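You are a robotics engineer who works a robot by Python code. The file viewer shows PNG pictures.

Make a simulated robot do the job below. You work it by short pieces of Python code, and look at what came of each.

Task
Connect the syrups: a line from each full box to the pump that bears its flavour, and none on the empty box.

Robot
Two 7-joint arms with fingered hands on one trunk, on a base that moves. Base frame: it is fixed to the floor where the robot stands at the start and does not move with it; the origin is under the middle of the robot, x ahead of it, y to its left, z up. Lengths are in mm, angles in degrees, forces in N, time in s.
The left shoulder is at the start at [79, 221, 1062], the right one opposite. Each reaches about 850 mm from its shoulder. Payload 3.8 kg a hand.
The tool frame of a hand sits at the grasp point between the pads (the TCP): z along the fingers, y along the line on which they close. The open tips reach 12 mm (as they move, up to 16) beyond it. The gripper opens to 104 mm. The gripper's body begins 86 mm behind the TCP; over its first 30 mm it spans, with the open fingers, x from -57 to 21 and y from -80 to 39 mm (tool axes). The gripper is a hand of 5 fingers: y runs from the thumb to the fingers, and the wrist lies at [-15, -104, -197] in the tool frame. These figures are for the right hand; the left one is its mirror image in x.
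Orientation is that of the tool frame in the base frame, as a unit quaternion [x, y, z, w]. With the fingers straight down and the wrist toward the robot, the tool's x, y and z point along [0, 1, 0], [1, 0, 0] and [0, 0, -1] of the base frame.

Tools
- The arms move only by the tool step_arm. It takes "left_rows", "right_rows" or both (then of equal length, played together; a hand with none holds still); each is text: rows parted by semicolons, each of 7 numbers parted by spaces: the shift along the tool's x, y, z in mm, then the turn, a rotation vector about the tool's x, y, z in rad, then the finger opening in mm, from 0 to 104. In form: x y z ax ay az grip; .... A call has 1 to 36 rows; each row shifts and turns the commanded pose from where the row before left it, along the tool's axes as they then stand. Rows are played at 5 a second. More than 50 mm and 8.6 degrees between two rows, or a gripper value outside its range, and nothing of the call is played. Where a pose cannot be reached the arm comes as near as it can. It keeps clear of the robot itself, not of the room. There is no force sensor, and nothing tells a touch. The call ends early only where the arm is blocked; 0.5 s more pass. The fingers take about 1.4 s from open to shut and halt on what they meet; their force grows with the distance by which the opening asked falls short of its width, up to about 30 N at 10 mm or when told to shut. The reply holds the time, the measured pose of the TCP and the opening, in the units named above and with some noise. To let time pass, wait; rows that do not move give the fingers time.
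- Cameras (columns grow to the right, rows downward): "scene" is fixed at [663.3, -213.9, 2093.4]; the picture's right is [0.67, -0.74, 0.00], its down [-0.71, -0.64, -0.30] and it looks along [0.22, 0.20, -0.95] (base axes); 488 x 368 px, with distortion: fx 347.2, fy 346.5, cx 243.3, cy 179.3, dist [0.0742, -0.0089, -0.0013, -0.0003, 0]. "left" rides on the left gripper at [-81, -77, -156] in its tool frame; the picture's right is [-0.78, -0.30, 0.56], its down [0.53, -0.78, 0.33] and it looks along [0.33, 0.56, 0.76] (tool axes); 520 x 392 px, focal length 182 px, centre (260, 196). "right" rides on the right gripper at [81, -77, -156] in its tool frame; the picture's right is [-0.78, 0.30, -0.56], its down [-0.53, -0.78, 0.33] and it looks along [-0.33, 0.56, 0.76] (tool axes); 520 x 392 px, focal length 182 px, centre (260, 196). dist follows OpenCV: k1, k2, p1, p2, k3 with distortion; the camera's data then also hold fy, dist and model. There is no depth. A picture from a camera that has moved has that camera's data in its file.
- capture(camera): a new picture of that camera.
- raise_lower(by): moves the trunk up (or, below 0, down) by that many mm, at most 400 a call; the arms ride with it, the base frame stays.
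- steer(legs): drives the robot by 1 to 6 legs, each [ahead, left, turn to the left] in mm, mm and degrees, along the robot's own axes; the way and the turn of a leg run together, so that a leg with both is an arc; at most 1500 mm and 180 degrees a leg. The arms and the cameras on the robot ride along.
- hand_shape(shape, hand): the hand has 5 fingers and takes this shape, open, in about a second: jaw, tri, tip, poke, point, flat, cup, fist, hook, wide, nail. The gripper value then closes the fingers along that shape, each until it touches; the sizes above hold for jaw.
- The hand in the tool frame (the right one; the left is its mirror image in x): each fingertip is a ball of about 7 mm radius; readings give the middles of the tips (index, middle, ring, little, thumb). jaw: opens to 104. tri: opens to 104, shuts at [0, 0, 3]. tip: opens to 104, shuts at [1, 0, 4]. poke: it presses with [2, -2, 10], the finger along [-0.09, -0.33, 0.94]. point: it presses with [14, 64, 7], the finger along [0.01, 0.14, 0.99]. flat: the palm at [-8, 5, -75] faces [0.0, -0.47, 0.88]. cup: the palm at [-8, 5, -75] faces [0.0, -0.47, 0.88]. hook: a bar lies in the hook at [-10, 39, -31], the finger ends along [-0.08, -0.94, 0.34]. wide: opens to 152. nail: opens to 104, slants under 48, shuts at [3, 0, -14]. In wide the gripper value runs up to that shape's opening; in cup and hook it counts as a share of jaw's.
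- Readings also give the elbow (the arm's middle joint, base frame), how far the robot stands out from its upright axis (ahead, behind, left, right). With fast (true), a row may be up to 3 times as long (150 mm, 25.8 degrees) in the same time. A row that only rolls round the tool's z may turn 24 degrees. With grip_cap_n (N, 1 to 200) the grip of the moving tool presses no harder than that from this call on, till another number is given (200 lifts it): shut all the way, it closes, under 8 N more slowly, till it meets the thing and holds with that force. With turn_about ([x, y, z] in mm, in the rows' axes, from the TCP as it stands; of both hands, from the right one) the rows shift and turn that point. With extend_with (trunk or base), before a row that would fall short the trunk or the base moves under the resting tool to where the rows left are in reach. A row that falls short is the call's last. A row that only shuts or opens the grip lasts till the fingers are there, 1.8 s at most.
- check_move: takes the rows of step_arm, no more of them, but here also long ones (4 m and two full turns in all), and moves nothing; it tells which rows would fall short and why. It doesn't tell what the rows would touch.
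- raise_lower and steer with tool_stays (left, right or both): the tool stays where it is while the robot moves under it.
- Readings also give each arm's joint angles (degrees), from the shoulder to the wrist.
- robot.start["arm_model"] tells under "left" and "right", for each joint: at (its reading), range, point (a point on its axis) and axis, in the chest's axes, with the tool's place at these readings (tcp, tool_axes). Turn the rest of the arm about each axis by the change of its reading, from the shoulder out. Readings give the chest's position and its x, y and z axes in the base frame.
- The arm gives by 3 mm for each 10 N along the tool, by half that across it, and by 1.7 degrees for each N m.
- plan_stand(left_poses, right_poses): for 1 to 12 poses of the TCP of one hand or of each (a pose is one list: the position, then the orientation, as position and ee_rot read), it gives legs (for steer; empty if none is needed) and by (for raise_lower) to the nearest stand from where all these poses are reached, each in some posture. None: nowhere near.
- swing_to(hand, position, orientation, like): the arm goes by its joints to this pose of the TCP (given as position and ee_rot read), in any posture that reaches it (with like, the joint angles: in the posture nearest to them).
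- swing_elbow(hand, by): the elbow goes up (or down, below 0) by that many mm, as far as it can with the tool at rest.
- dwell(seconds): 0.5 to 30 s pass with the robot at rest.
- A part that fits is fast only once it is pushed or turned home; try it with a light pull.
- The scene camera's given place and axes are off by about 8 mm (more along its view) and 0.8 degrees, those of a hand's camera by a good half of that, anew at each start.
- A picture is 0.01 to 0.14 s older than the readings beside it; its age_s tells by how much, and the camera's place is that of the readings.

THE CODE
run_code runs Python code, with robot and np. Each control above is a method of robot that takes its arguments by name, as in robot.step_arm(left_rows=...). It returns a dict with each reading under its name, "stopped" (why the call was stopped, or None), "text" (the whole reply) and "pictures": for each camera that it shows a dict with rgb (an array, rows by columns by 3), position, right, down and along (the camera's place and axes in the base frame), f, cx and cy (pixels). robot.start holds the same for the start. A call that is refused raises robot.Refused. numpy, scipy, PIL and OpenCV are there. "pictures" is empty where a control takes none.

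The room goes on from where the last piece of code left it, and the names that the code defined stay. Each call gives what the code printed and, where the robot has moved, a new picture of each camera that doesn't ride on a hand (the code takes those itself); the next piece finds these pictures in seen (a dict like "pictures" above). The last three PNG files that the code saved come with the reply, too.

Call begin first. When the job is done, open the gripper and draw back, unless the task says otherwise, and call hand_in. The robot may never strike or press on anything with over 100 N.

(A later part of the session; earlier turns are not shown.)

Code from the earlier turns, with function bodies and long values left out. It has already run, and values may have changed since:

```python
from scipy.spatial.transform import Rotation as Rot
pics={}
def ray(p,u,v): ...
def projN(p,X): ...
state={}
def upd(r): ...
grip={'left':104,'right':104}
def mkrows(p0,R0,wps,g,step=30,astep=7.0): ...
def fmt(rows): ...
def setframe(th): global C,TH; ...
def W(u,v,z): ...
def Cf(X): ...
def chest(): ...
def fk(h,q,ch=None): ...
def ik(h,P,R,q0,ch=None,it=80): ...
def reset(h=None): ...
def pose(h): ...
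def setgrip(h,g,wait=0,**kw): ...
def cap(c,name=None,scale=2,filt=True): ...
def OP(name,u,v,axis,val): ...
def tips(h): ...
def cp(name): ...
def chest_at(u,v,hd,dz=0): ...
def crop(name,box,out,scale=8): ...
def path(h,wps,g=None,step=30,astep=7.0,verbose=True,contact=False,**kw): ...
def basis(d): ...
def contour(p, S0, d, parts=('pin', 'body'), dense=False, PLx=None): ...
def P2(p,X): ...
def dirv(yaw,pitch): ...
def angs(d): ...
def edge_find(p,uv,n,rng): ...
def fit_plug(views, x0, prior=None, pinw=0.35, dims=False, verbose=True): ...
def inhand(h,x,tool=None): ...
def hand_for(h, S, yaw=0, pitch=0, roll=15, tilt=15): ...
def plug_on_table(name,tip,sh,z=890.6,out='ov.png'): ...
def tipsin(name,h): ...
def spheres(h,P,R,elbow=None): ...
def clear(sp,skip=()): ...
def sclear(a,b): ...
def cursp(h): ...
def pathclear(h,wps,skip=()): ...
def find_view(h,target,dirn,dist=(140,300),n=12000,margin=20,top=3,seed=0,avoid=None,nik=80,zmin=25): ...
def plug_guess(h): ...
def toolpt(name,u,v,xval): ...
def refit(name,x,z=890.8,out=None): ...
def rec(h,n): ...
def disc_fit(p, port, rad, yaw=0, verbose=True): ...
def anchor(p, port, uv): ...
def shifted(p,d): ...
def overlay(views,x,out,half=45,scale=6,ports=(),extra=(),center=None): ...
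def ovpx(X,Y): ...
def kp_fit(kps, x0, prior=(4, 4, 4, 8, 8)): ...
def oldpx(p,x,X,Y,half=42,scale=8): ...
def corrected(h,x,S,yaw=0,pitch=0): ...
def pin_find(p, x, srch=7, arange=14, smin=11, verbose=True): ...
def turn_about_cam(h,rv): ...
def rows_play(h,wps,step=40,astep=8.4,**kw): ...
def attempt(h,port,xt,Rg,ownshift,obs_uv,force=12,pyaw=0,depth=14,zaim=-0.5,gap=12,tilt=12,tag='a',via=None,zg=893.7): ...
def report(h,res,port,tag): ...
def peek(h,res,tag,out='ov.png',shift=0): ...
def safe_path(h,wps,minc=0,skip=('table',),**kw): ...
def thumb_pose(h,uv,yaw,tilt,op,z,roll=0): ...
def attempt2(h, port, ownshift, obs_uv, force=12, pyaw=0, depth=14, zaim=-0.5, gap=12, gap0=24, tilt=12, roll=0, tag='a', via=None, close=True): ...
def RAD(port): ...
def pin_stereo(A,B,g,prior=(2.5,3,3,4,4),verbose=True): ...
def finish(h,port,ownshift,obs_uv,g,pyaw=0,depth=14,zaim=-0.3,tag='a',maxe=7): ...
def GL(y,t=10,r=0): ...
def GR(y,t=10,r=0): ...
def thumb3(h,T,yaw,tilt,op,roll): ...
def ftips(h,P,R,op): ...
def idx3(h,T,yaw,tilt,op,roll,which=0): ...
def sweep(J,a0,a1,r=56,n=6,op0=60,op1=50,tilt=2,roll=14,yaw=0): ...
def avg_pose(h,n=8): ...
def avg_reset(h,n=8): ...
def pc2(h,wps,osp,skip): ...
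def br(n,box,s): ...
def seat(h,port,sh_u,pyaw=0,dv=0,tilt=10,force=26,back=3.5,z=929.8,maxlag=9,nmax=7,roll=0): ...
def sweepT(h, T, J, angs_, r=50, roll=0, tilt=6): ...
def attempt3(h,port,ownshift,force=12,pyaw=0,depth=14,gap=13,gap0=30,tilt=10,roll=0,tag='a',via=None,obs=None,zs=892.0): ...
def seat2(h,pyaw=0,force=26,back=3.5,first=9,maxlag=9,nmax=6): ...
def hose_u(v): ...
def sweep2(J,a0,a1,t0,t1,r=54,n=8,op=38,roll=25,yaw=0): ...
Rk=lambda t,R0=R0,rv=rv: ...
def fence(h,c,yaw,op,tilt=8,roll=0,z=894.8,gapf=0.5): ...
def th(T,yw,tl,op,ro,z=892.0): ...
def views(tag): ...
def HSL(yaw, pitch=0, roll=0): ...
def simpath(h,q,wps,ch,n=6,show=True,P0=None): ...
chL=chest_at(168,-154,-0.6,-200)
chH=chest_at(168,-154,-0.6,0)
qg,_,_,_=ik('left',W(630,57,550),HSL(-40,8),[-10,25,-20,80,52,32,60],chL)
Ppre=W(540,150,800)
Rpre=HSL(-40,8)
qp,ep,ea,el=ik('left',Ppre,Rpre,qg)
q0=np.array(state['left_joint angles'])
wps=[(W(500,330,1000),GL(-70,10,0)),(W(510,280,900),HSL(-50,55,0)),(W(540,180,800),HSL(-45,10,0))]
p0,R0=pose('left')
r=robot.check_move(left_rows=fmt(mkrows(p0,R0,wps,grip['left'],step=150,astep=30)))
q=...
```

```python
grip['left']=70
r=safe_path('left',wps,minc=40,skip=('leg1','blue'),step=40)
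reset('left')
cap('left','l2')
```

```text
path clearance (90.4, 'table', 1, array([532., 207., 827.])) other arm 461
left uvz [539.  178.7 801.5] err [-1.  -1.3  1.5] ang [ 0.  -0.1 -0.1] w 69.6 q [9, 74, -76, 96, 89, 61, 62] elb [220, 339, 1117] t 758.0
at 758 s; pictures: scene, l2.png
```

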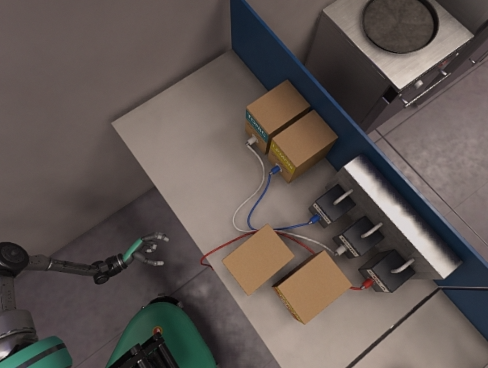

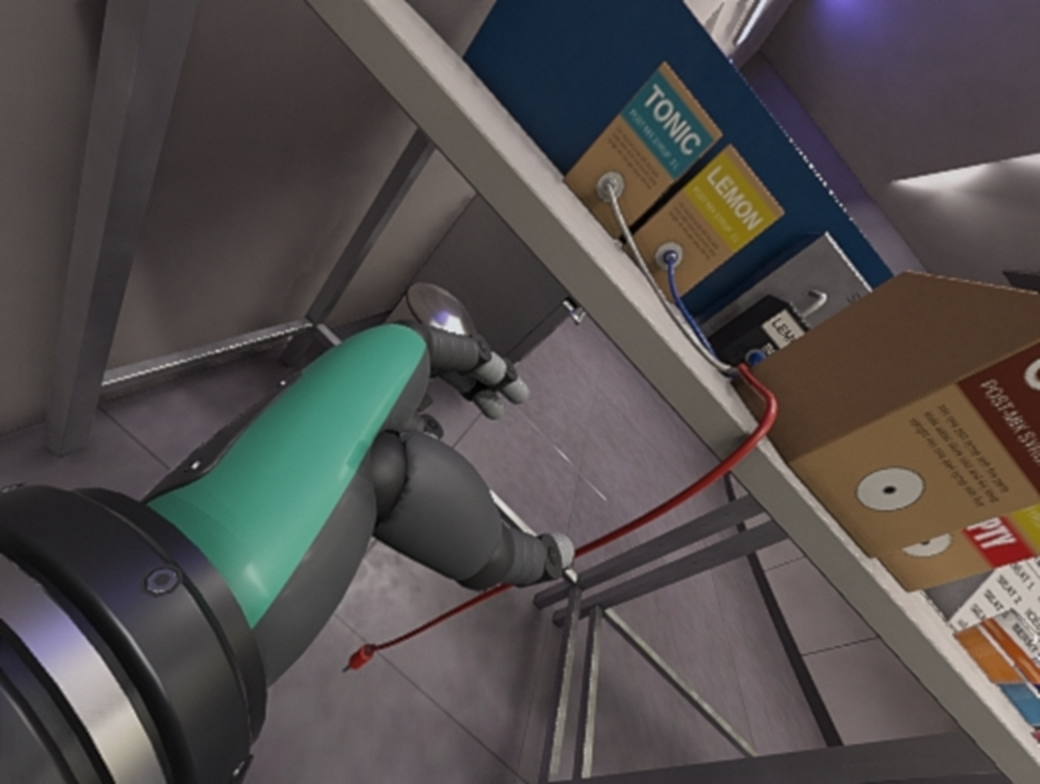

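```python
r=upd(robot.raise_lower(by=-200)); print(r.get('stopped'), state['chest position'], state['trunk travel left (down, up)'])
upd(robot.dwell(seconds=1.0)); reset(); avg_reset('left',5)
print(Cf(pose('left')[0]),Cf(pose('right')[0]),state['left_joint angles'],Cf(state['left_elbow']))
cap('left','l3')
r=safe_path('left',[(W(555,75,560),HSL(-40,5,0))],minc=40,skip=('leg1','blue'),step=30)
avg_reset('left',5)
cap('left','l4')
```

```text
None [199.9, -195.2, 1014.4] [-99.0, 358.0]
left avg - est [0. 0. 0.] [-0. -0.  0.] t 762.1
[539.9 180.  600.8] [ 467.3 -378.6  900.7] [-9.6, 79.4, -50.0, 105.3, 84.6, 66.9, 60.9] [254.7 347.  924.6]
path clearance (247.8, 'table', 1, array([541., 170., 597.])) other arm 494
left uvz [556.5  75.3 557.8] err [ 1.5  0.3 -2.2] ang [ 0.1 -0.   0.3] w 69.6 q [-3, 54, -51, 99, 81, 64, 48] elb [220, 291, 818] t 763.4
left avg - est [ 1.1  0.2 -1.6] [ 0.1 -0.   0.2] t 763.4
at 763 s; pictures: scene, l3.png, l4.png
```

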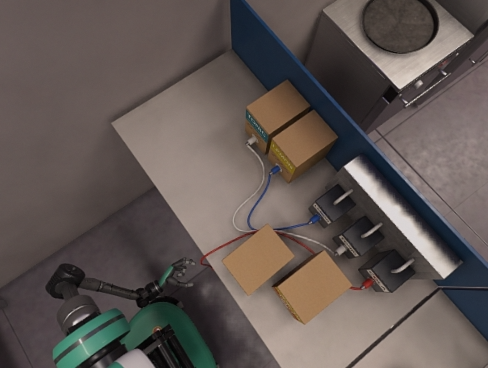

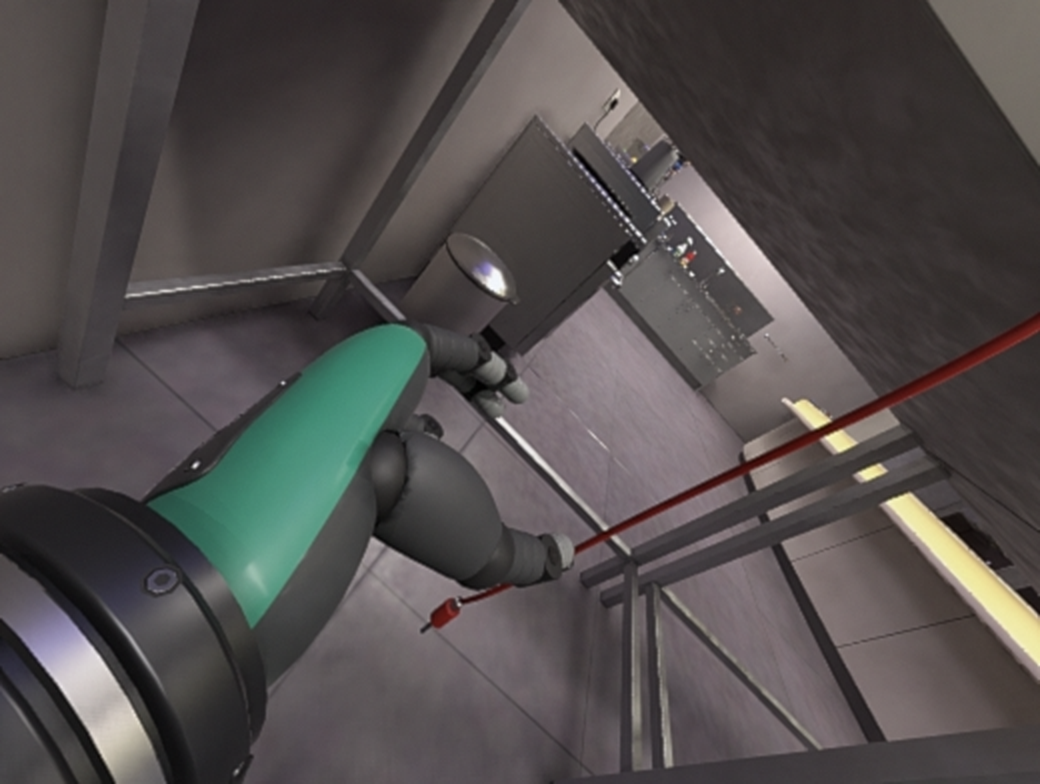

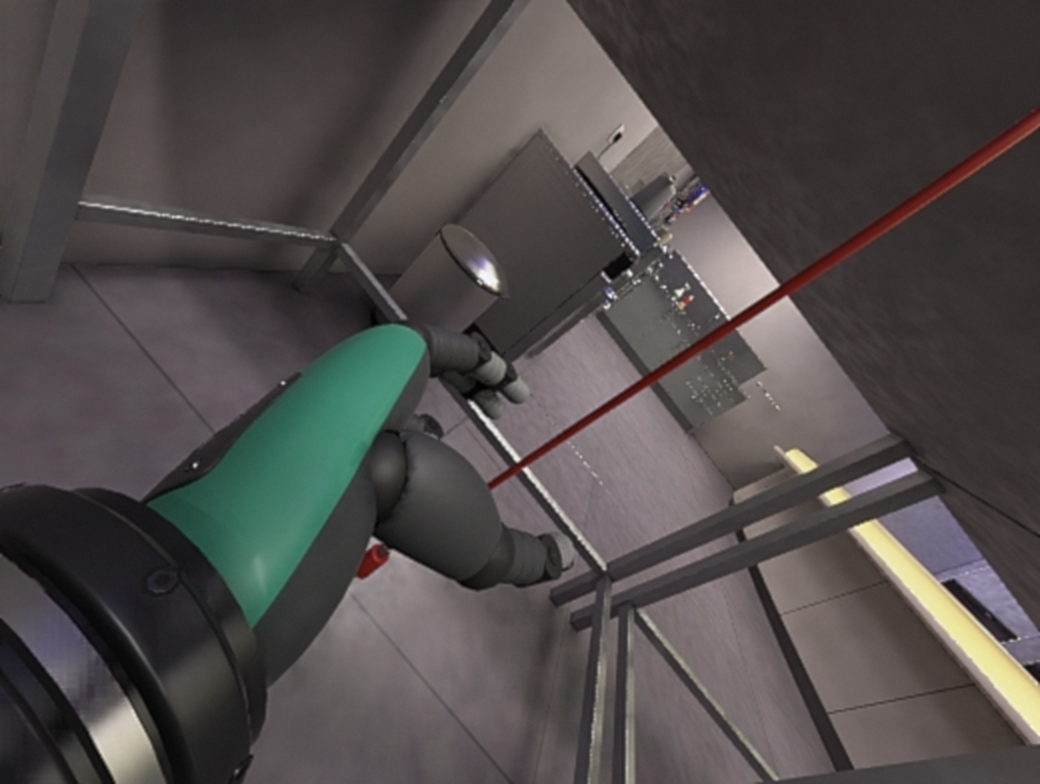

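```python
def redpts(name,xr,yr=(0,392)):
    im=pics[name]['rgb'].astype(float); red=im[...,0]-0.5*(im[...,1]+im[...,2])
    sat=(im[...,0]>1.6*im[...,1])&(im[...,0]>1.6*im[...,2])&(red>18)
    out=[]
    for x in range(xr[0],xr[1],3):
        ys=np.nonzero(sat[yr[0]:yr[1],x])[0]+yr[0]
        if len(ys)<1 or ys.max()-ys.min()>16: continue
        y0,y1=ys.min()-1,ys.max()+2; w=np.clip(red[y0:y1,x]-10,0,None); w=np.minimum(w,30)
        out.append((x,(w*np.arange(y0,y1)).sum()/w.sum()))
    return np.array(out)
from scipy.optimize import least_squares
def hose_fit(obs,z0=550,x0=(630,57,0,0,0,0),zr=(330,720)):
    zs=np.linspace(zr[0],zr[1],200)
    def curve(x): 
        t=(zs-z0)/100
        return np.c_[x[0]+x[2]*t+x[4]*t*t,x[1]+x[3]*t+x[5]*t*t,zs]
    def res(x):
        P=curve(x)@C.T; out=[]
        for n,pt in obs:
            u,v=projN(cp(n),P); o=np.argsort(u); ok=(pt[:,0]>u.min())&(pt[:,0]<u.max())
            out.append(np.where(ok,np.interp(pt[:,0],u[o],v[o])-pt[:,1],0))
        return np.r_[np.concatenate(out),x[4:]*0.5]
    s=least_squares(res,np.array(x0,float),loss='soft_l1',f_scale=0.5)
    print('fit',np.round(s.x,1).tolist(),'rms',np.sqrt(np.mean(s.fun**2)).round(2)); return s.x
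o3=redpts('l3',(232,515),(150,310)); o4=redpts('l4',(247,515),(50,250))
print(len(o3),len(o4))
hx=hose_fit([('l3',o3),('l4',o4)])
for px in [(460,603),(422,632)]: print(OP('l3',*px,1,hx[1]),OP('l3',*px,0,hx[0]))
```

```text
84 89
fit [639.3, 54.8, -4.3, 1.5, -0.3, -0.3] rms 0.22
[648.4  54.8 324.2] [639.3  60.9 337.6]
[632.   54.8 259.5] [639.3  49.6 246. ]
at 763 s; pictures: none, as the robot has not moved
```

```python
def hose_at(z,x,z0=550): t=(z-z0)/100; return np.array([x[0]+x[2]*t+x[4]*t*t,x[1]+x[3]*t+x[5]*t*t,z])
Hp=hose_at(520,hx); Rp=HSL(-40,0,0); zt=C.T@Rp[:,2]; yt=C.T@Rp[:,1]
print(Hp,zt,yt)
r=safe_path('left',[(W(*(Hp-40*zt+20*yt)),Rp)],minc=40,skip=('leg1','blue'),step=30)
avg_reset('left',5); cap('left','l5')
r=safe_path('left',[(W(*(Hp-2*zt)),Rp)],minc=40,skip=('leg1','blue'),step=20)
avg_reset('left',5); cap('left','l6')
o5=redpts('l5',(290,515),(50,300)); o6=redpts('l6',(250,515),(20,260))
hx=hose_fit([('l3',o3),('l4',o4),('l5',o5),('l6',o6)])
P,R=pose('left')
for z in (510,520,530): print(z,R.T@(W(*hose_at(z,hx))-P))
```

```text
[640.6  54.4 520. ] [ 0.8 -0.6  0. ] [0.6 0.8 0. ]
path clearance (284.2, 'table', 1, array([563.,  77., 554.])) other arm 498
left uvz [621.6  96.  519.7] err [-1.2  0.5 -0.3] ang [ 0.1 -0.2 -0.2] w 69.6 q [9, 44, -52, 78, 73, 61, 64] elb [255, 254, 774] t 765.2
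left avg - est [-0.9  0.4 -0.3] [ 0.1 -0.1 -0.1] t 765.2
path clearance (286.6, 'table', 8, array([639.,  56., 520.])) other arm 507
left uvz [637.7  54.8 522.3] err [-1.4 -0.9  2.3] ang [ 0.1 -0.2  0.1] w 69.6 q [12, 40, -53, 79, 75, 59, 58] elb [261, 237, 764] t 766.3
left avg - est [-1.1 -0.7  1.9] [ 0.1 -0.1  0. ] t 766.3
fit [637.1, 56.4, -25.5, 7.5, 10.5, -3.1] rms 1.27
510 [12.4  5.7  9.8]
520 [2.4 4.4 6.7]
530 [-7.6  3.1  3.8]
at 766 s; pictures: scene, l5.png, l6.png
```

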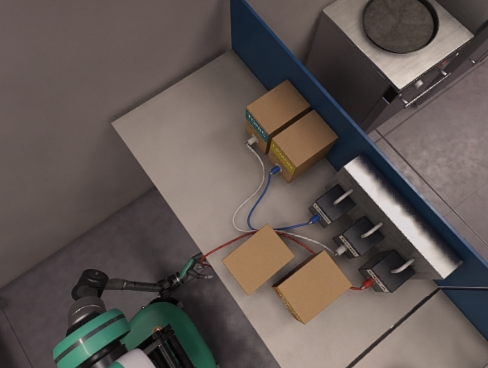

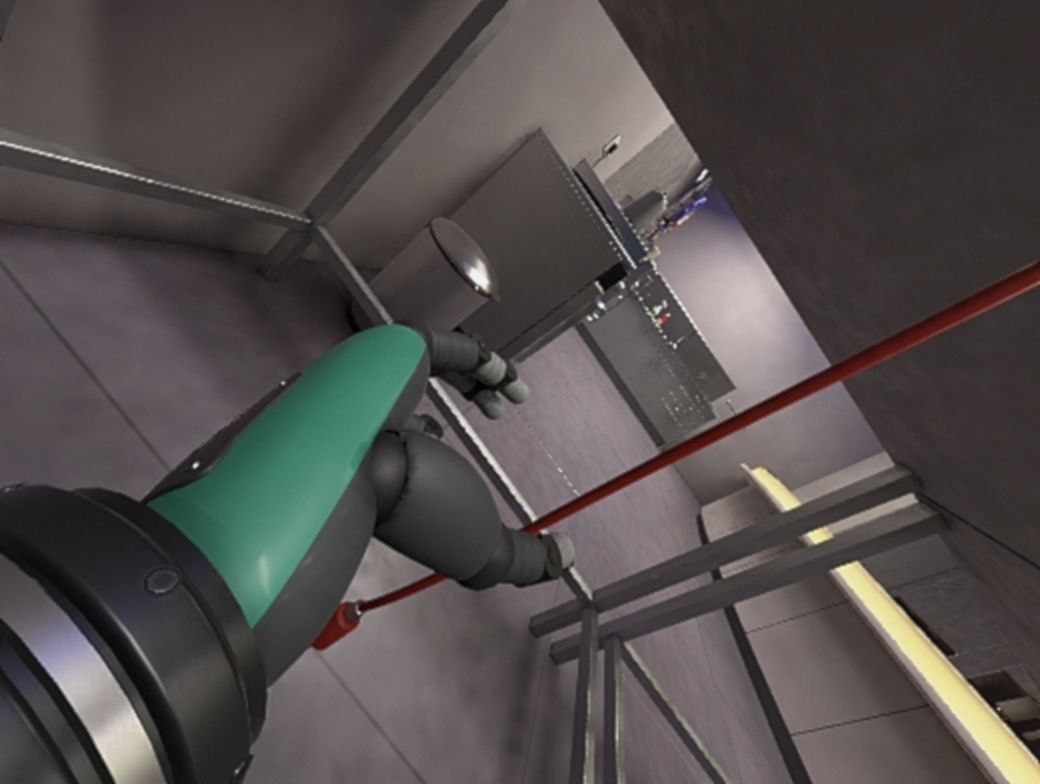

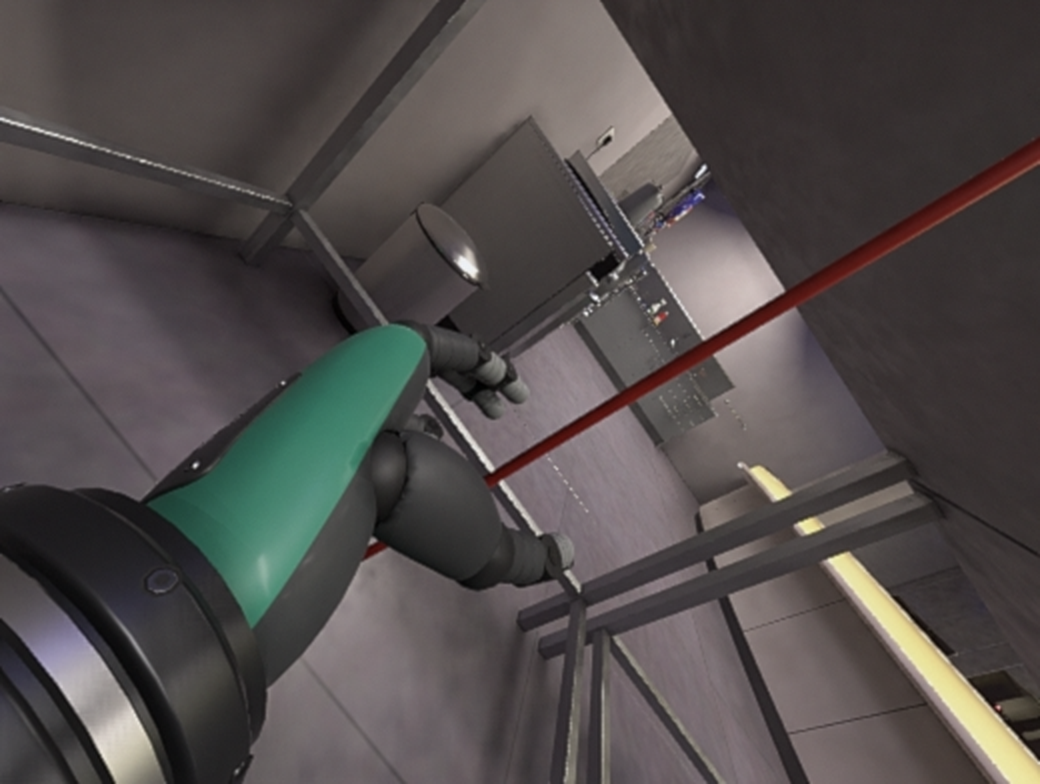

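```python
ob={'l3':o3,'l4':o4,'l5':o5,'l6':o6}
for pr in [('l3','l4'),('l5','l6'),('l3','l6'),('l4','l5'),('l4','l6'),('l3','l4','l5','l6')]:
    print(pr,end=' '); x=hose_fit([(n,ob[n]) for n in pr],x0=(639,55,-4,1.5,0,0))
for i in range(4):
    upd(robot.dwell(seconds=0.5)); cap('left','l7',0); o=redpts('l7',(250,515),(20,260)); print(state['time_s'],np.interp([260,300,400,500],o[:,0],o[:,1]).round(2))
print(np.interp([260,300,400,500],o6[:,0],o6[:,1]).round(2))
```

```text
('l3', 'l4') fit [639.3, 54.8, -4.3, 1.5, -0.3, -0.3] rms 0.22
('l5', 'l6') fit [499.4, 112.4, -196.5, 56.9, 0.0, 0.0] rms 0.0
('l3', 'l6') fit [635.8, 57.3, -4.3, 1.4, -0.5, 0.0] rms 0.28
('l4', 'l5') fit [632.9, 56.3, -3.2, 1.3, -0.3, -0.3] rms 0.14
('l4', 'l6') fit [1224.9, -84.7, -30.0, 8.0, -0.1, -0.4] rms 0.63
('l3', 'l4', 'l5', 'l6') fit [630.8, 58.0, -7.6, 2.7, 0.7, -0.5] rms 1.16
766.8 [230.6 206.  146.2  86.1]
767.3 [230.7 206.2 146.4  86.2]
767.8 [230.8 206.3 146.4  86.2]
768.3 [230.8 206.2 146.5  86.3]
[230.7 206.1 146.3  86.2]
at 768 s; pictures: scene
```

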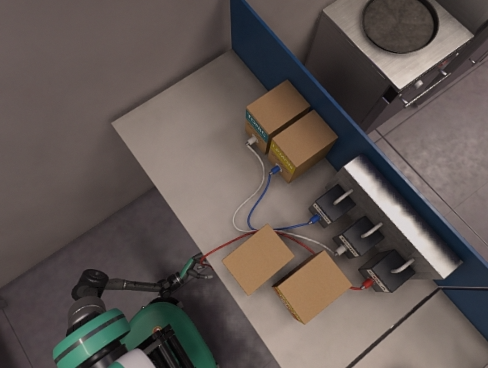

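```python
def planes_at(z,names):
    A=[];b=[]
    for n in names:
        o=ob[n]; 
        # ray/plane intersections at two depths -> horizontal line at height z
        pts=[]
        for uu in (615,655):
            Q=np.array([OP(n,2*x+0.5,2*y+0.5,0,uu) for x,y in o]); c=np.polyfit(Q[:,2],Q[:,1],2 if np.ptp(Q[:,2])>150 else 1); pts.append((uu,np.polyval(c,z)))
        pts=np.array(pts); d=pts[1]-pts[0]; d/=np.linalg.norm(d); nrm=np.array([-d[1],d[0]]); A.append(nrm); b.append(nrm@pts[0])
        print(n,pts.round(1).tolist(),'z range',Q[:,2].min().round(),Q[:,2].max().round())
    A=np.array(A);b=np.array(b); x=np.linalg.lstsq(A,b,rcond=None)[0]; print(x,A@x-b); return x
x=planes_at(525,['l3','l4','l5','l6']); x=planes_at(560,['l3','l4','l5','l6'])
```

```text
l3 [[615.0, 72.0], [655.0, 43.7]] z range 323.0 820.0
l4 [[615.0, 60.4], [655.0, 51.1]] z range 468.0 826.0
l5 [[615.0, 64.5], [655.0, 46.1]] z range 519.0 734.0
l6 [[615.0, 62.3], [655.0, 52.5]] z range 498.0 740.0
[636.8  55.8] [-0.6  0.5  1.2 -1.1]
l3 [[615.0, 71.4], [655.0, 43.1]] z range 323.0 820.0
l4 [[615.0, 60.3], [655.0, 51.1]] z range 468.0 826.0
l5 [[615.0, 64.5], [655.0, 46.1]] z range 519.0 734.0
l6 [[615.0, 62.5], [655.0, 52.6]] z range 498.0 740.0
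[635.6  56.2] [-0.5  0.6  1.1 -1.2]
at 768 s; pictures: none, as the robot has not moved
```

```python
P,R=pose('left')
path('left',[(P-3*R[:,2]+1*R[:,1],Rp)],step=10)
setgrip('left',25)
setgrip('left',0,grip_cap_n=8)
cap('left','l7')
def hose_in_tool(name,h='left',y=0,xr=(250,515),yr=(20,260)):
    o=redpts(name,xr,yr); P,R=pics[name]['tool']; out=[]
    for x_,y_ in o:
        oo,d=ray(cp(name),x_,y_); oo=R.T@(oo-P); d=R.T@d; out.append(oo+d*(y-oo[1])/d[1])
    return np.array(out)
Q=hose_in_tool('l7'); print(Q[:14].round(1))
crop('l7',(200,170,340,290),'c.png',7)
```

```text
left uvz [636.4  56.9 521.3] err [ 0.4 -0.6 -1.1] ang [-0.4  0.3  0.1] w 69.6 q [12, 41, -53, 79, 75, 59, 58] elb [260, 239, 762] t 768.8
left width 24.3 tips [[-9.3, 19.7, 3.7], [9.0, 19.5, 3.8], [25.7, -7.4, -55.1], [36.0, -8.1, -62.3], [-0.4, -20.7, 3.0]]
left width 0.0 tips [[-9.0, 2.3, 3.8], [8.3, 4.7, 4.1], [25.7, -7.4, -55.1], [36.5, -7.4, -61.9], [-0.1, -14.4, 5.1]]
[[  8.6   0.    9.3]
 [  5.8   0.   11.1]
 [  2.9   0.   12.8]
 [  0.9   0.   16. ]
 [ -1.9   0.   17.9]
 [ -5.3   0.   18.8]
 [ -8.4   0.   20.3]
 [-11.9   0.   21.1]
 [-15.6   0.   21.5]
 [-19.1   0.   22.3]
 [-22.7   0.   22.6]
 [-26.2   0.   23.2]
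 [-29.6   0.   24. ]
 [-33.3   0.   24. ]]
at 772 s; pictures: scene, l7.png, c.png
```

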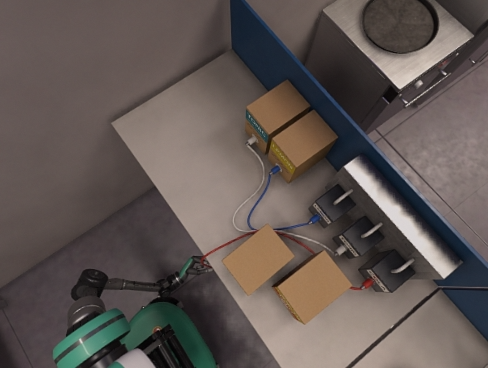

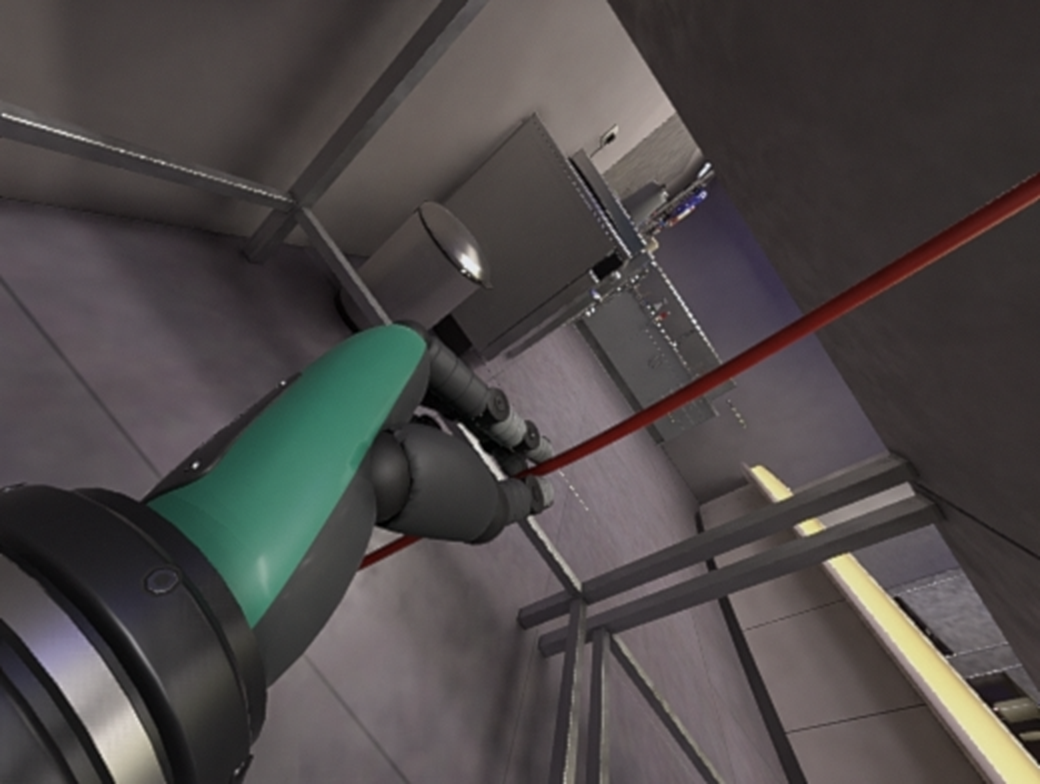

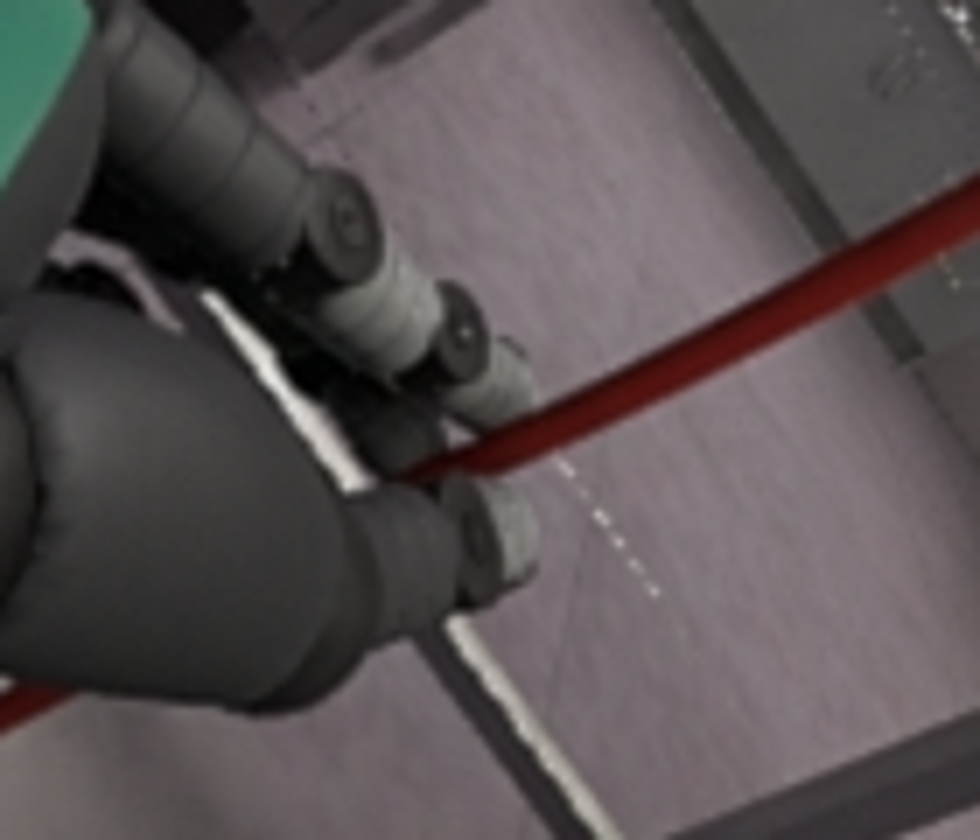

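```python
print(hose_in_tool('l7',y=-5.5)[4:10].round(1))
setgrip('left',25)
P,R=pose('left')
path('left',[(P+5*R[:,2],Rp)],step=10)
upd(robot.dwell(seconds=0.5))
setgrip('left',0,grip_cap_n=8)
cap('left','l8')
tp=np.array(state['left_fingertips']); yy=0.5*(tp[:2,1].mean()+tp[4,1]); print(yy)
print(hose_in_tool('l8',y=yy)[3:12].round(1))
crop('l8',(200,170,340,290),'c.png',7)
```

```text
[[ -7.8  -5.5   4.9]
 [-10.9  -5.5   5.8]
 [-13.8  -5.5   7.1]
 [-17.   -5.5   7.9]
 [-20.4  -5.5   8.3]
 [-23.6  -5.5   9. ]]
left width 26.5 tips [[-8.8, 18.8, 4.0], [9.2, 20.2, 3.4], [24.8, -7.0, -55.5], [36.5, -8.1, -61.7], [-0.4, -21.2, 2.2]]
left uvz [641.6  54.4 520.9] err [ 1.7  0.2 -1.3] ang [-0.4  0.2 -0. ] w 26.4 q [12, 40, -53, 79, 75, 58, 58] elb [265, 238, 762] t 777.6
left width 0.0 tips [[-10.5, 3.5, 4.8], [7.6, 3.2, 5.9], [24.8, -7.0, -55.5], [36.5, -8.1, -61.7], [-0.1, -10.6, 5.2]]
-3.625
[[ -9.7  -3.6   4.2]
 [-13.2  -3.6   4.5]
 [-16.3  -3.6   5.5]
 [-19.5  -3.6   6.3]
 [-22.6  -3.6   7.3]
 [-26.   -3.6   7.6]
 [-29.1  -3.6   8.4]
 [-32.6  -3.6   8.4]
 [-35.7  -3.6   9.3]]
at 780 s; pictures: scene, l8.png, c.png
```

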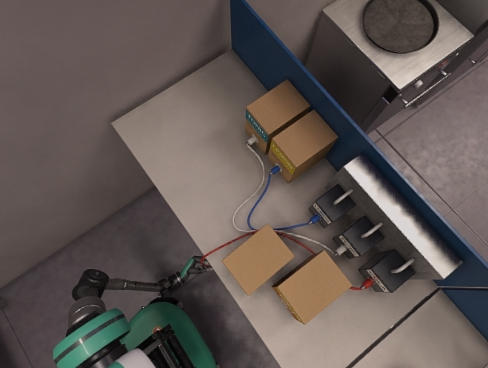

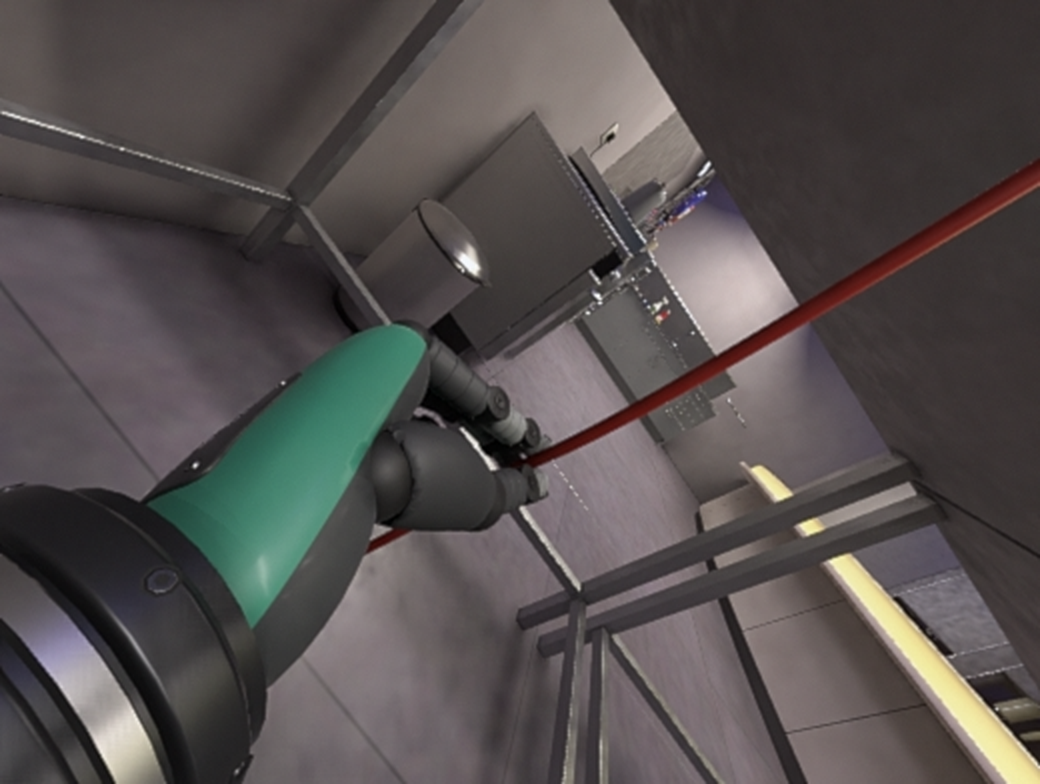

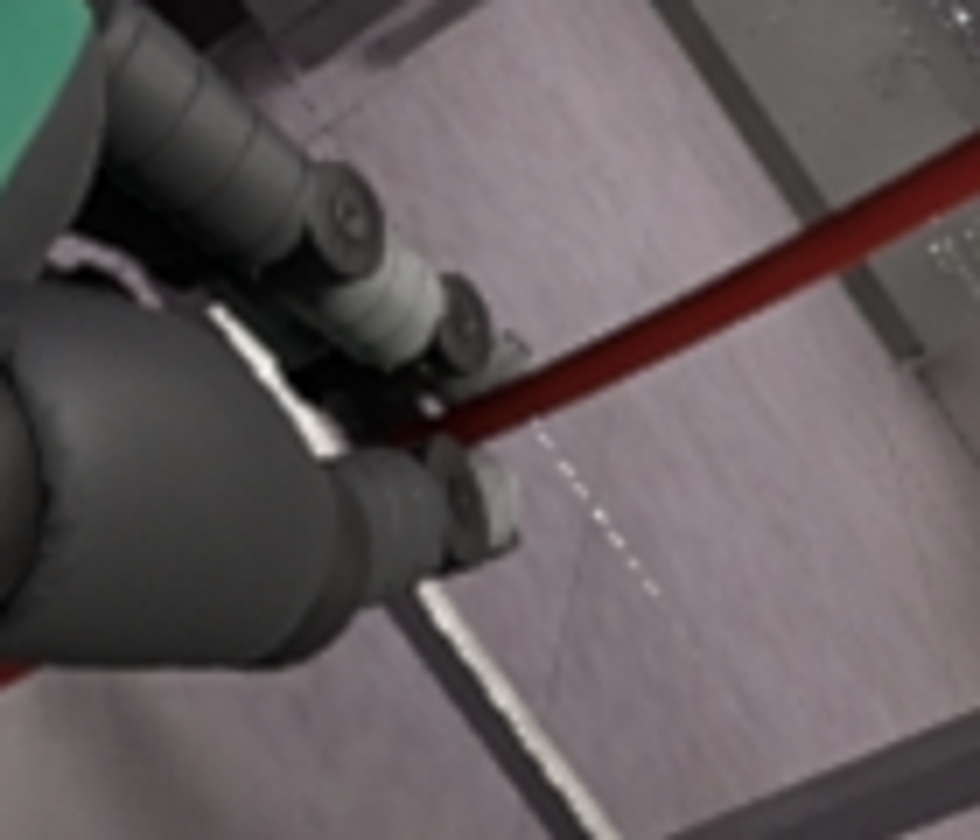

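```python
def chk(h,wps):
    p0,R0=pose(h); r=robot.check_move(**{h+'_rows':fmt(mkrows(p0,R0,wps,grip[h],step=150,astep=30))}); print(r['text'][:420]); return 'every row' in r['text']
L1=[(W(570,140,560),HSL(-45,20,0)),(W(520,230,700),HSL(-50,35,0)),(W(520,290,860),HSL(-50,40,0))]
L2=[(W(560,310,1190),HSL(-45,35,0)),(W(780,380,1200),HSL(-30,35,0))]
L3=[(W(790,220,1175),HSL(-15,35,0)),(W(790,300,1050),HSL(-10,45,0)),(W(790,400,950),HSL(0,55,0))]
chk('left',L1); chk('left',L1+L2); chk('left',L1+L2+L3)
pathclear('left',L1+L2+L3,skip=('leg1','blue'))
P,R=pose('left')
path('left',[(W(615,85,560),HSL(-42,8,0))],step=25)
cap('left','l9'); print(state['left_fingertips'])
```

```text
left hand would fall short: row 5 (row 5: joint 2 at its end (1 is at the shoulder); short by 41.0 mm and 1.0 degrees; another posture of the arm reaches the last pose; with extend_with the robot looks for a place from which the rows are in reach)
left fingertips at the last pose, as now bent (base frame): [[573.0, 180.0, 864.0], [568.0, 191.0, 851.0], [531.0, 243.0, 884.0], [525.0, 252.0, 878.0], [561.0, 180.0, 857.
left hand would fall short: row 5, 6, 7, 8, 9, 10 (row 5: joint 2 at its end (1 is at the shoulder); short by 41.0 mm and 1.0 degrees; another posture of the arm reaches the last pose; with extend_with the robot looks for a place from which the rows are in reach)
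left fingertips at the last pose, as now bent (base frame): [[847.0, 221.0, 1205.0], [839.0, 228.0, 1191.0], [785.0, 266.0, 1218.0], [776.0, 272.0, 1211.0],
left hand would fall short: row 5, 6, 7, 8, 9, 10, 11, 12, 13, 14 (row 5: joint 2 at its end (1 is at the shoulder); short by 41.0 mm and 1.0 degrees; another posture of the arm reaches the last pose; with extend_with the robot looks for a place from which the rows are in reach)
left fingertips at the last pose, as now bent (base frame): [[862.0, 243.0, 952.0], [848.0, 247.0, 943.0], [795.0, 250.0, 990.0], [782.0, 25
path clearance (49.0, 'table', 0, array([790., 400., 950.])) other arm 370
left uvz [616.6  87.3 559.2] err [ 1.6  2.3 -0.8] ang [ 0.1  0.2 -0.1] w 0.0 q [2, 56, -48, 98, 85, 53, 47] elb [242, 297, 820] t 784.8
[[-7.9, 1.5, 4.2], [8.7, 2.8, 3.0], [24.8, -4.6, -65.8], [36.4, -4.8, -70.6], [0.8, -8.4, 3.8]]
at 785 s; pictures: scene, l9.png
```

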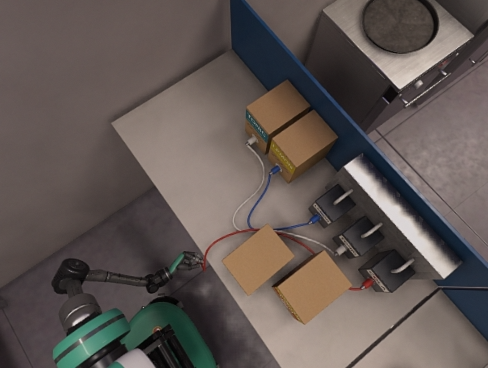

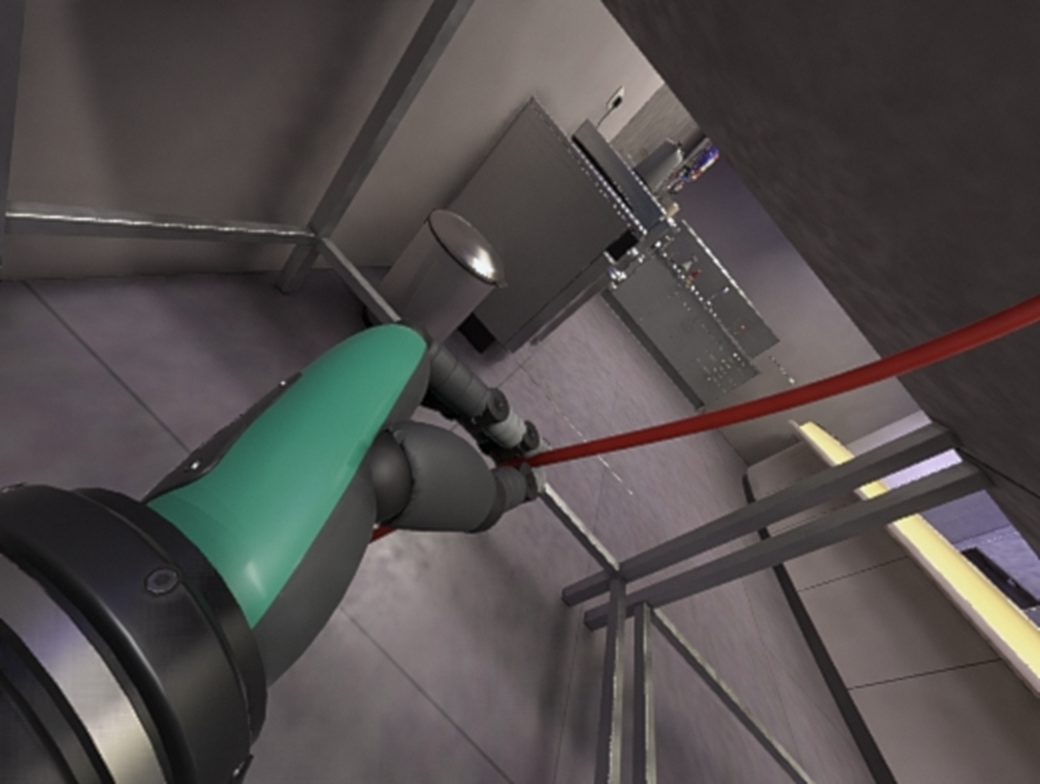

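```python
crop('l9',(200,170,340,290),'c.png',7)
for yy in (-3,0,3): print(yy,hose_in_tool('l9',y=yy,yr=(120,260))[2:9].round(1).tolist())
cap('right','r1'); cap('scene','snow',0); crop('snow',(140,200,300,320),'c2.png',6)
for L1 in ([(W(570,150,600),HSL(-45,15,0)),(W(550,250,720),HSL(-45,15,0)),(W(560,310,860),HSL(-45,15,0))],
           [(W(570,150,600),HSL(-45,15,0)),(W(550,250,720),HSL(-45,20,15)),(W(560,310,860),HSL(-45,25,30))]):
    chk('left',L1); chk('left',L1+L2)
```

```text
-3 [[-4.9, -3.0, -12.1], [-6.5, -3.0, -9.3], [-7.2, -3.0, -4.9], [-9.4, -3.0, -2.7], [-11.7, -3.0, -0.6], [-13.9, -3.0, 1.7], [-16.4, -3.0, 3.7]]
0 [[-1.7, 0.0, -6.1], [-3.4, 0.0, -3.1], [-4.1, 0.0, 1.5], [-6.4, 0.0, 3.8], [-8.8, 0.0, 6.0], [-11.1, 0.0, 8.4], [-13.7, 0.0, 10.4]]
3 [[1.5, 3.0, -0.0], [-0.3, 3.0, 3.1], [-1.0, 3.0, 7.9], [-3.4, 3.0, 10.3], [-5.9, 3.0, 12.6], [-8.3, 3.0, 15.1], [-11.0, 3.0, 17.2]]
every row is in reach
left fingertips at the last pose, as now bent (base frame): [[614.0, 195.0, 867.0], [612.0, 200.0, 851.0], [566.0, 254.0, 853.0], [561.0, 260.0, 843.0], [604.0, 191.0, 858.0]]
left hand would fall short: row 6, 7, 8, 9, 10 (row 6: joint 2 at its end (1 is at the shoulder); short by 46.0 mm and 3.0 degrees; another posture of the arm reaches the last pose; with extend_with the robot looks for a place from which the rows are in reach)
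left fingertips at the last pose, as now bent (base frame): [[845.0, 221.0, 1205.0], [838.0, 229.0, 1191.0], [783.0, 266.0, 1218.0], [774.0, 273.0, 1211.0], [8
every row is in reach
left fingertips at the last pose, as now bent (base frame): [[611.0, 191.0, 866.0], [615.0, 202.0, 853.0], [577.0, 261.0, 867.0], [576.0, 272.0, 859.0], [605.0, 194.0, 854.0]]
left hand would fall short: row 7, 8, 9, 10 (row 7: joint 2, 7 at its end (1 is at the shoulder); short by 86.0 mm and 8.0 degrees; another posture of the arm reaches the last pose; with extend_with the robot looks for a place from which the rows are in reach)
left fingertips at the last pose, as now bent (base frame): [[845.0, 221.0, 1205.0], [838.0, 229.0, 1192.0], [783.0, 266.0, 1218.0], [774.0, 273.0, 1211.0], [8
at 787 s; pictures: scene, c.png, r1.png, c2.png
```

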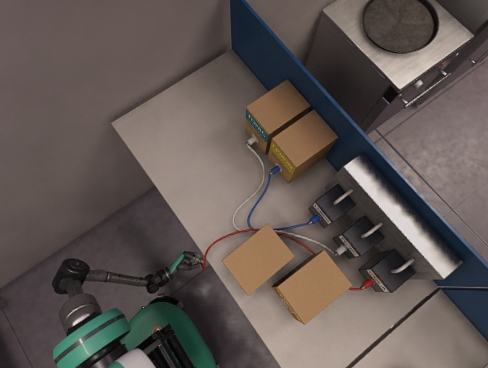

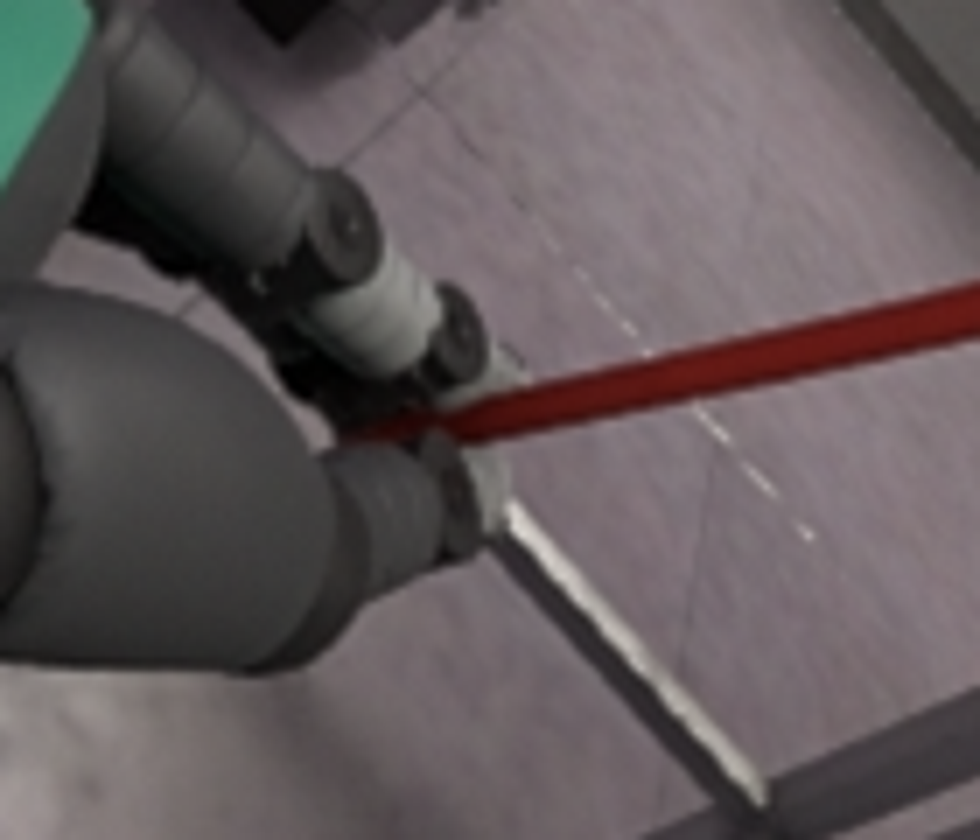

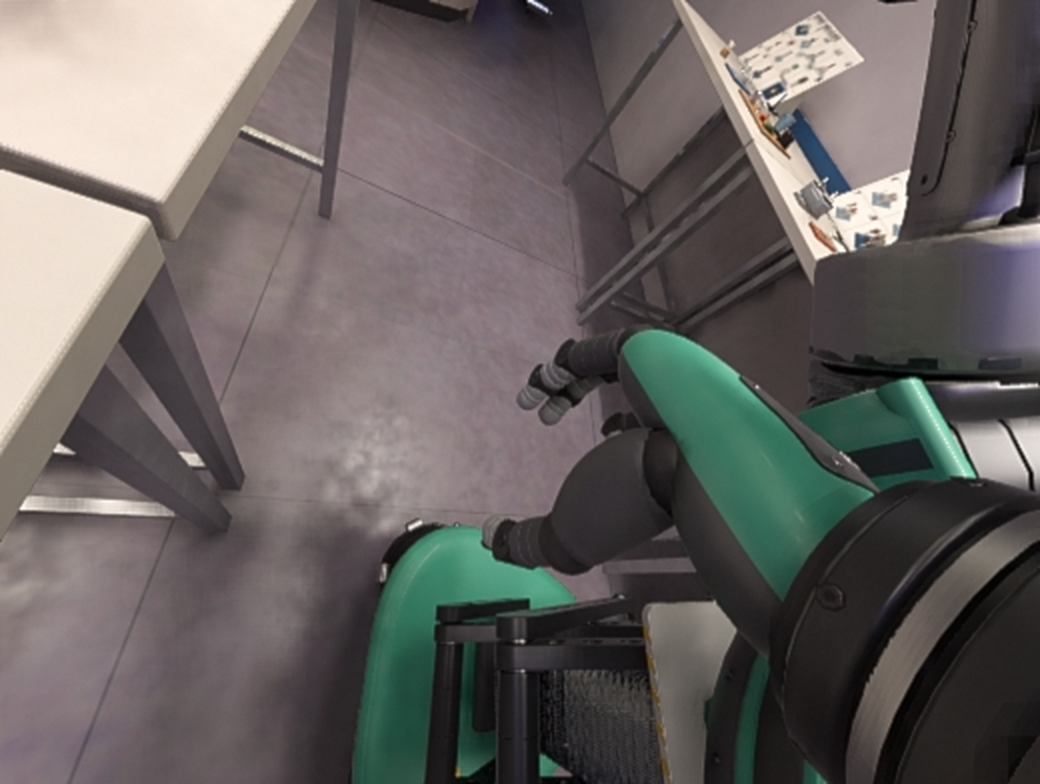

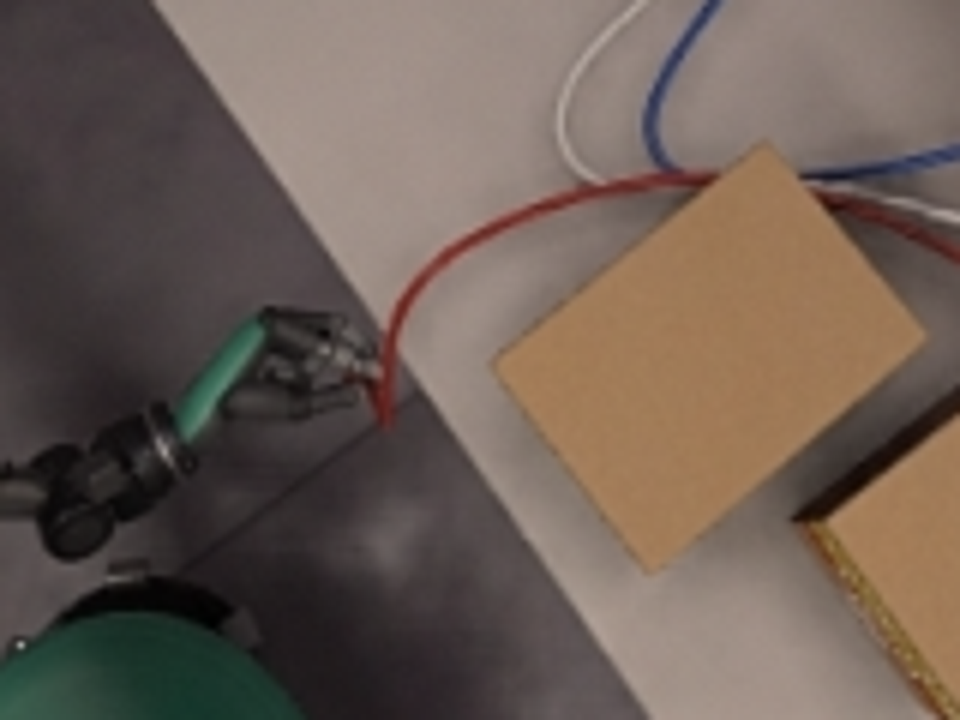

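```python
r=safe_path('left',[(W(575,160,605),HSL(-45,15,0)),(W(555,270,720),HSL(-45,18,10))],minc=30,skip=('leg1','blue'),step=30)
cap('left','l10',0); print(state['left_fingertips'])
r=upd(robot.raise_lower(by=200)); print(r.get('stopped'), state['chest position'], state['trunk travel left (down, up)'])
reset(); print(Cf(pose('left')[0]),state['left_joint angles'],Cf(state['left_elbow']),state['left_fingertips'])
cap('left','l11')
cap('scene','snow',0); crop('snow',(80,120,300,320),'c2.png',5)
chk('left',L2); chk('left',L2+L3)
```

```text
path clearance (124.1, 'table', 1, array([555., 270., 720.])) other arm 497
left uvz [554.1 270.4 718.6] err [-0.9  0.4 -1.4] ang [0.2 0.2 0. ] w 0.0 q [-12, 115, -56, 117, 97, 82, 66] elb [344, 343, 1078] t 789.2
[[-7.9, 1.5, 4.2], [8.7, 2.8, 3.0], [24.8, -4.6, -65.8], [36.4, -4.8, -70.6], [0.8, -8.4, 3.8]]
None [128.6, -181.8, 1224.3] [-299.0, 158.0]
[556.5 269.1 918.1] [1.3, 101.1, -63.9, 108.5, 91.2, 58.5, 64.3] [ 219.8  360.  1252.1] [[-8.8, 3.1, 3.4], [8.7, 2.8, 3.0], [24.8, -4.6, -65.8], [36.4, -4.8, -70.6], [1.1, -7.1, 3.8]]
every row is in reach
left fingertips at the last pose, as now bent (base frame): [[846.0, 226.0, 1205.0], [838.0, 233.0, 1192.0], [783.0, 270.0, 1218.0], [774.0, 277.0, 1211.0], [835.0, 222.0, 1198.0]]
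every row is in reach
left fingertips at the last pose, as now bent (base frame): [[860.0, 246.0, 952.0], [846.0, 249.0, 943.0], [793.0, 252.0, 991.0], [780.0, 254.0, 988.0], [851.0, 238.0, 947.0]]
at 793 s; pictures: scene, l11.png, c2.png
```

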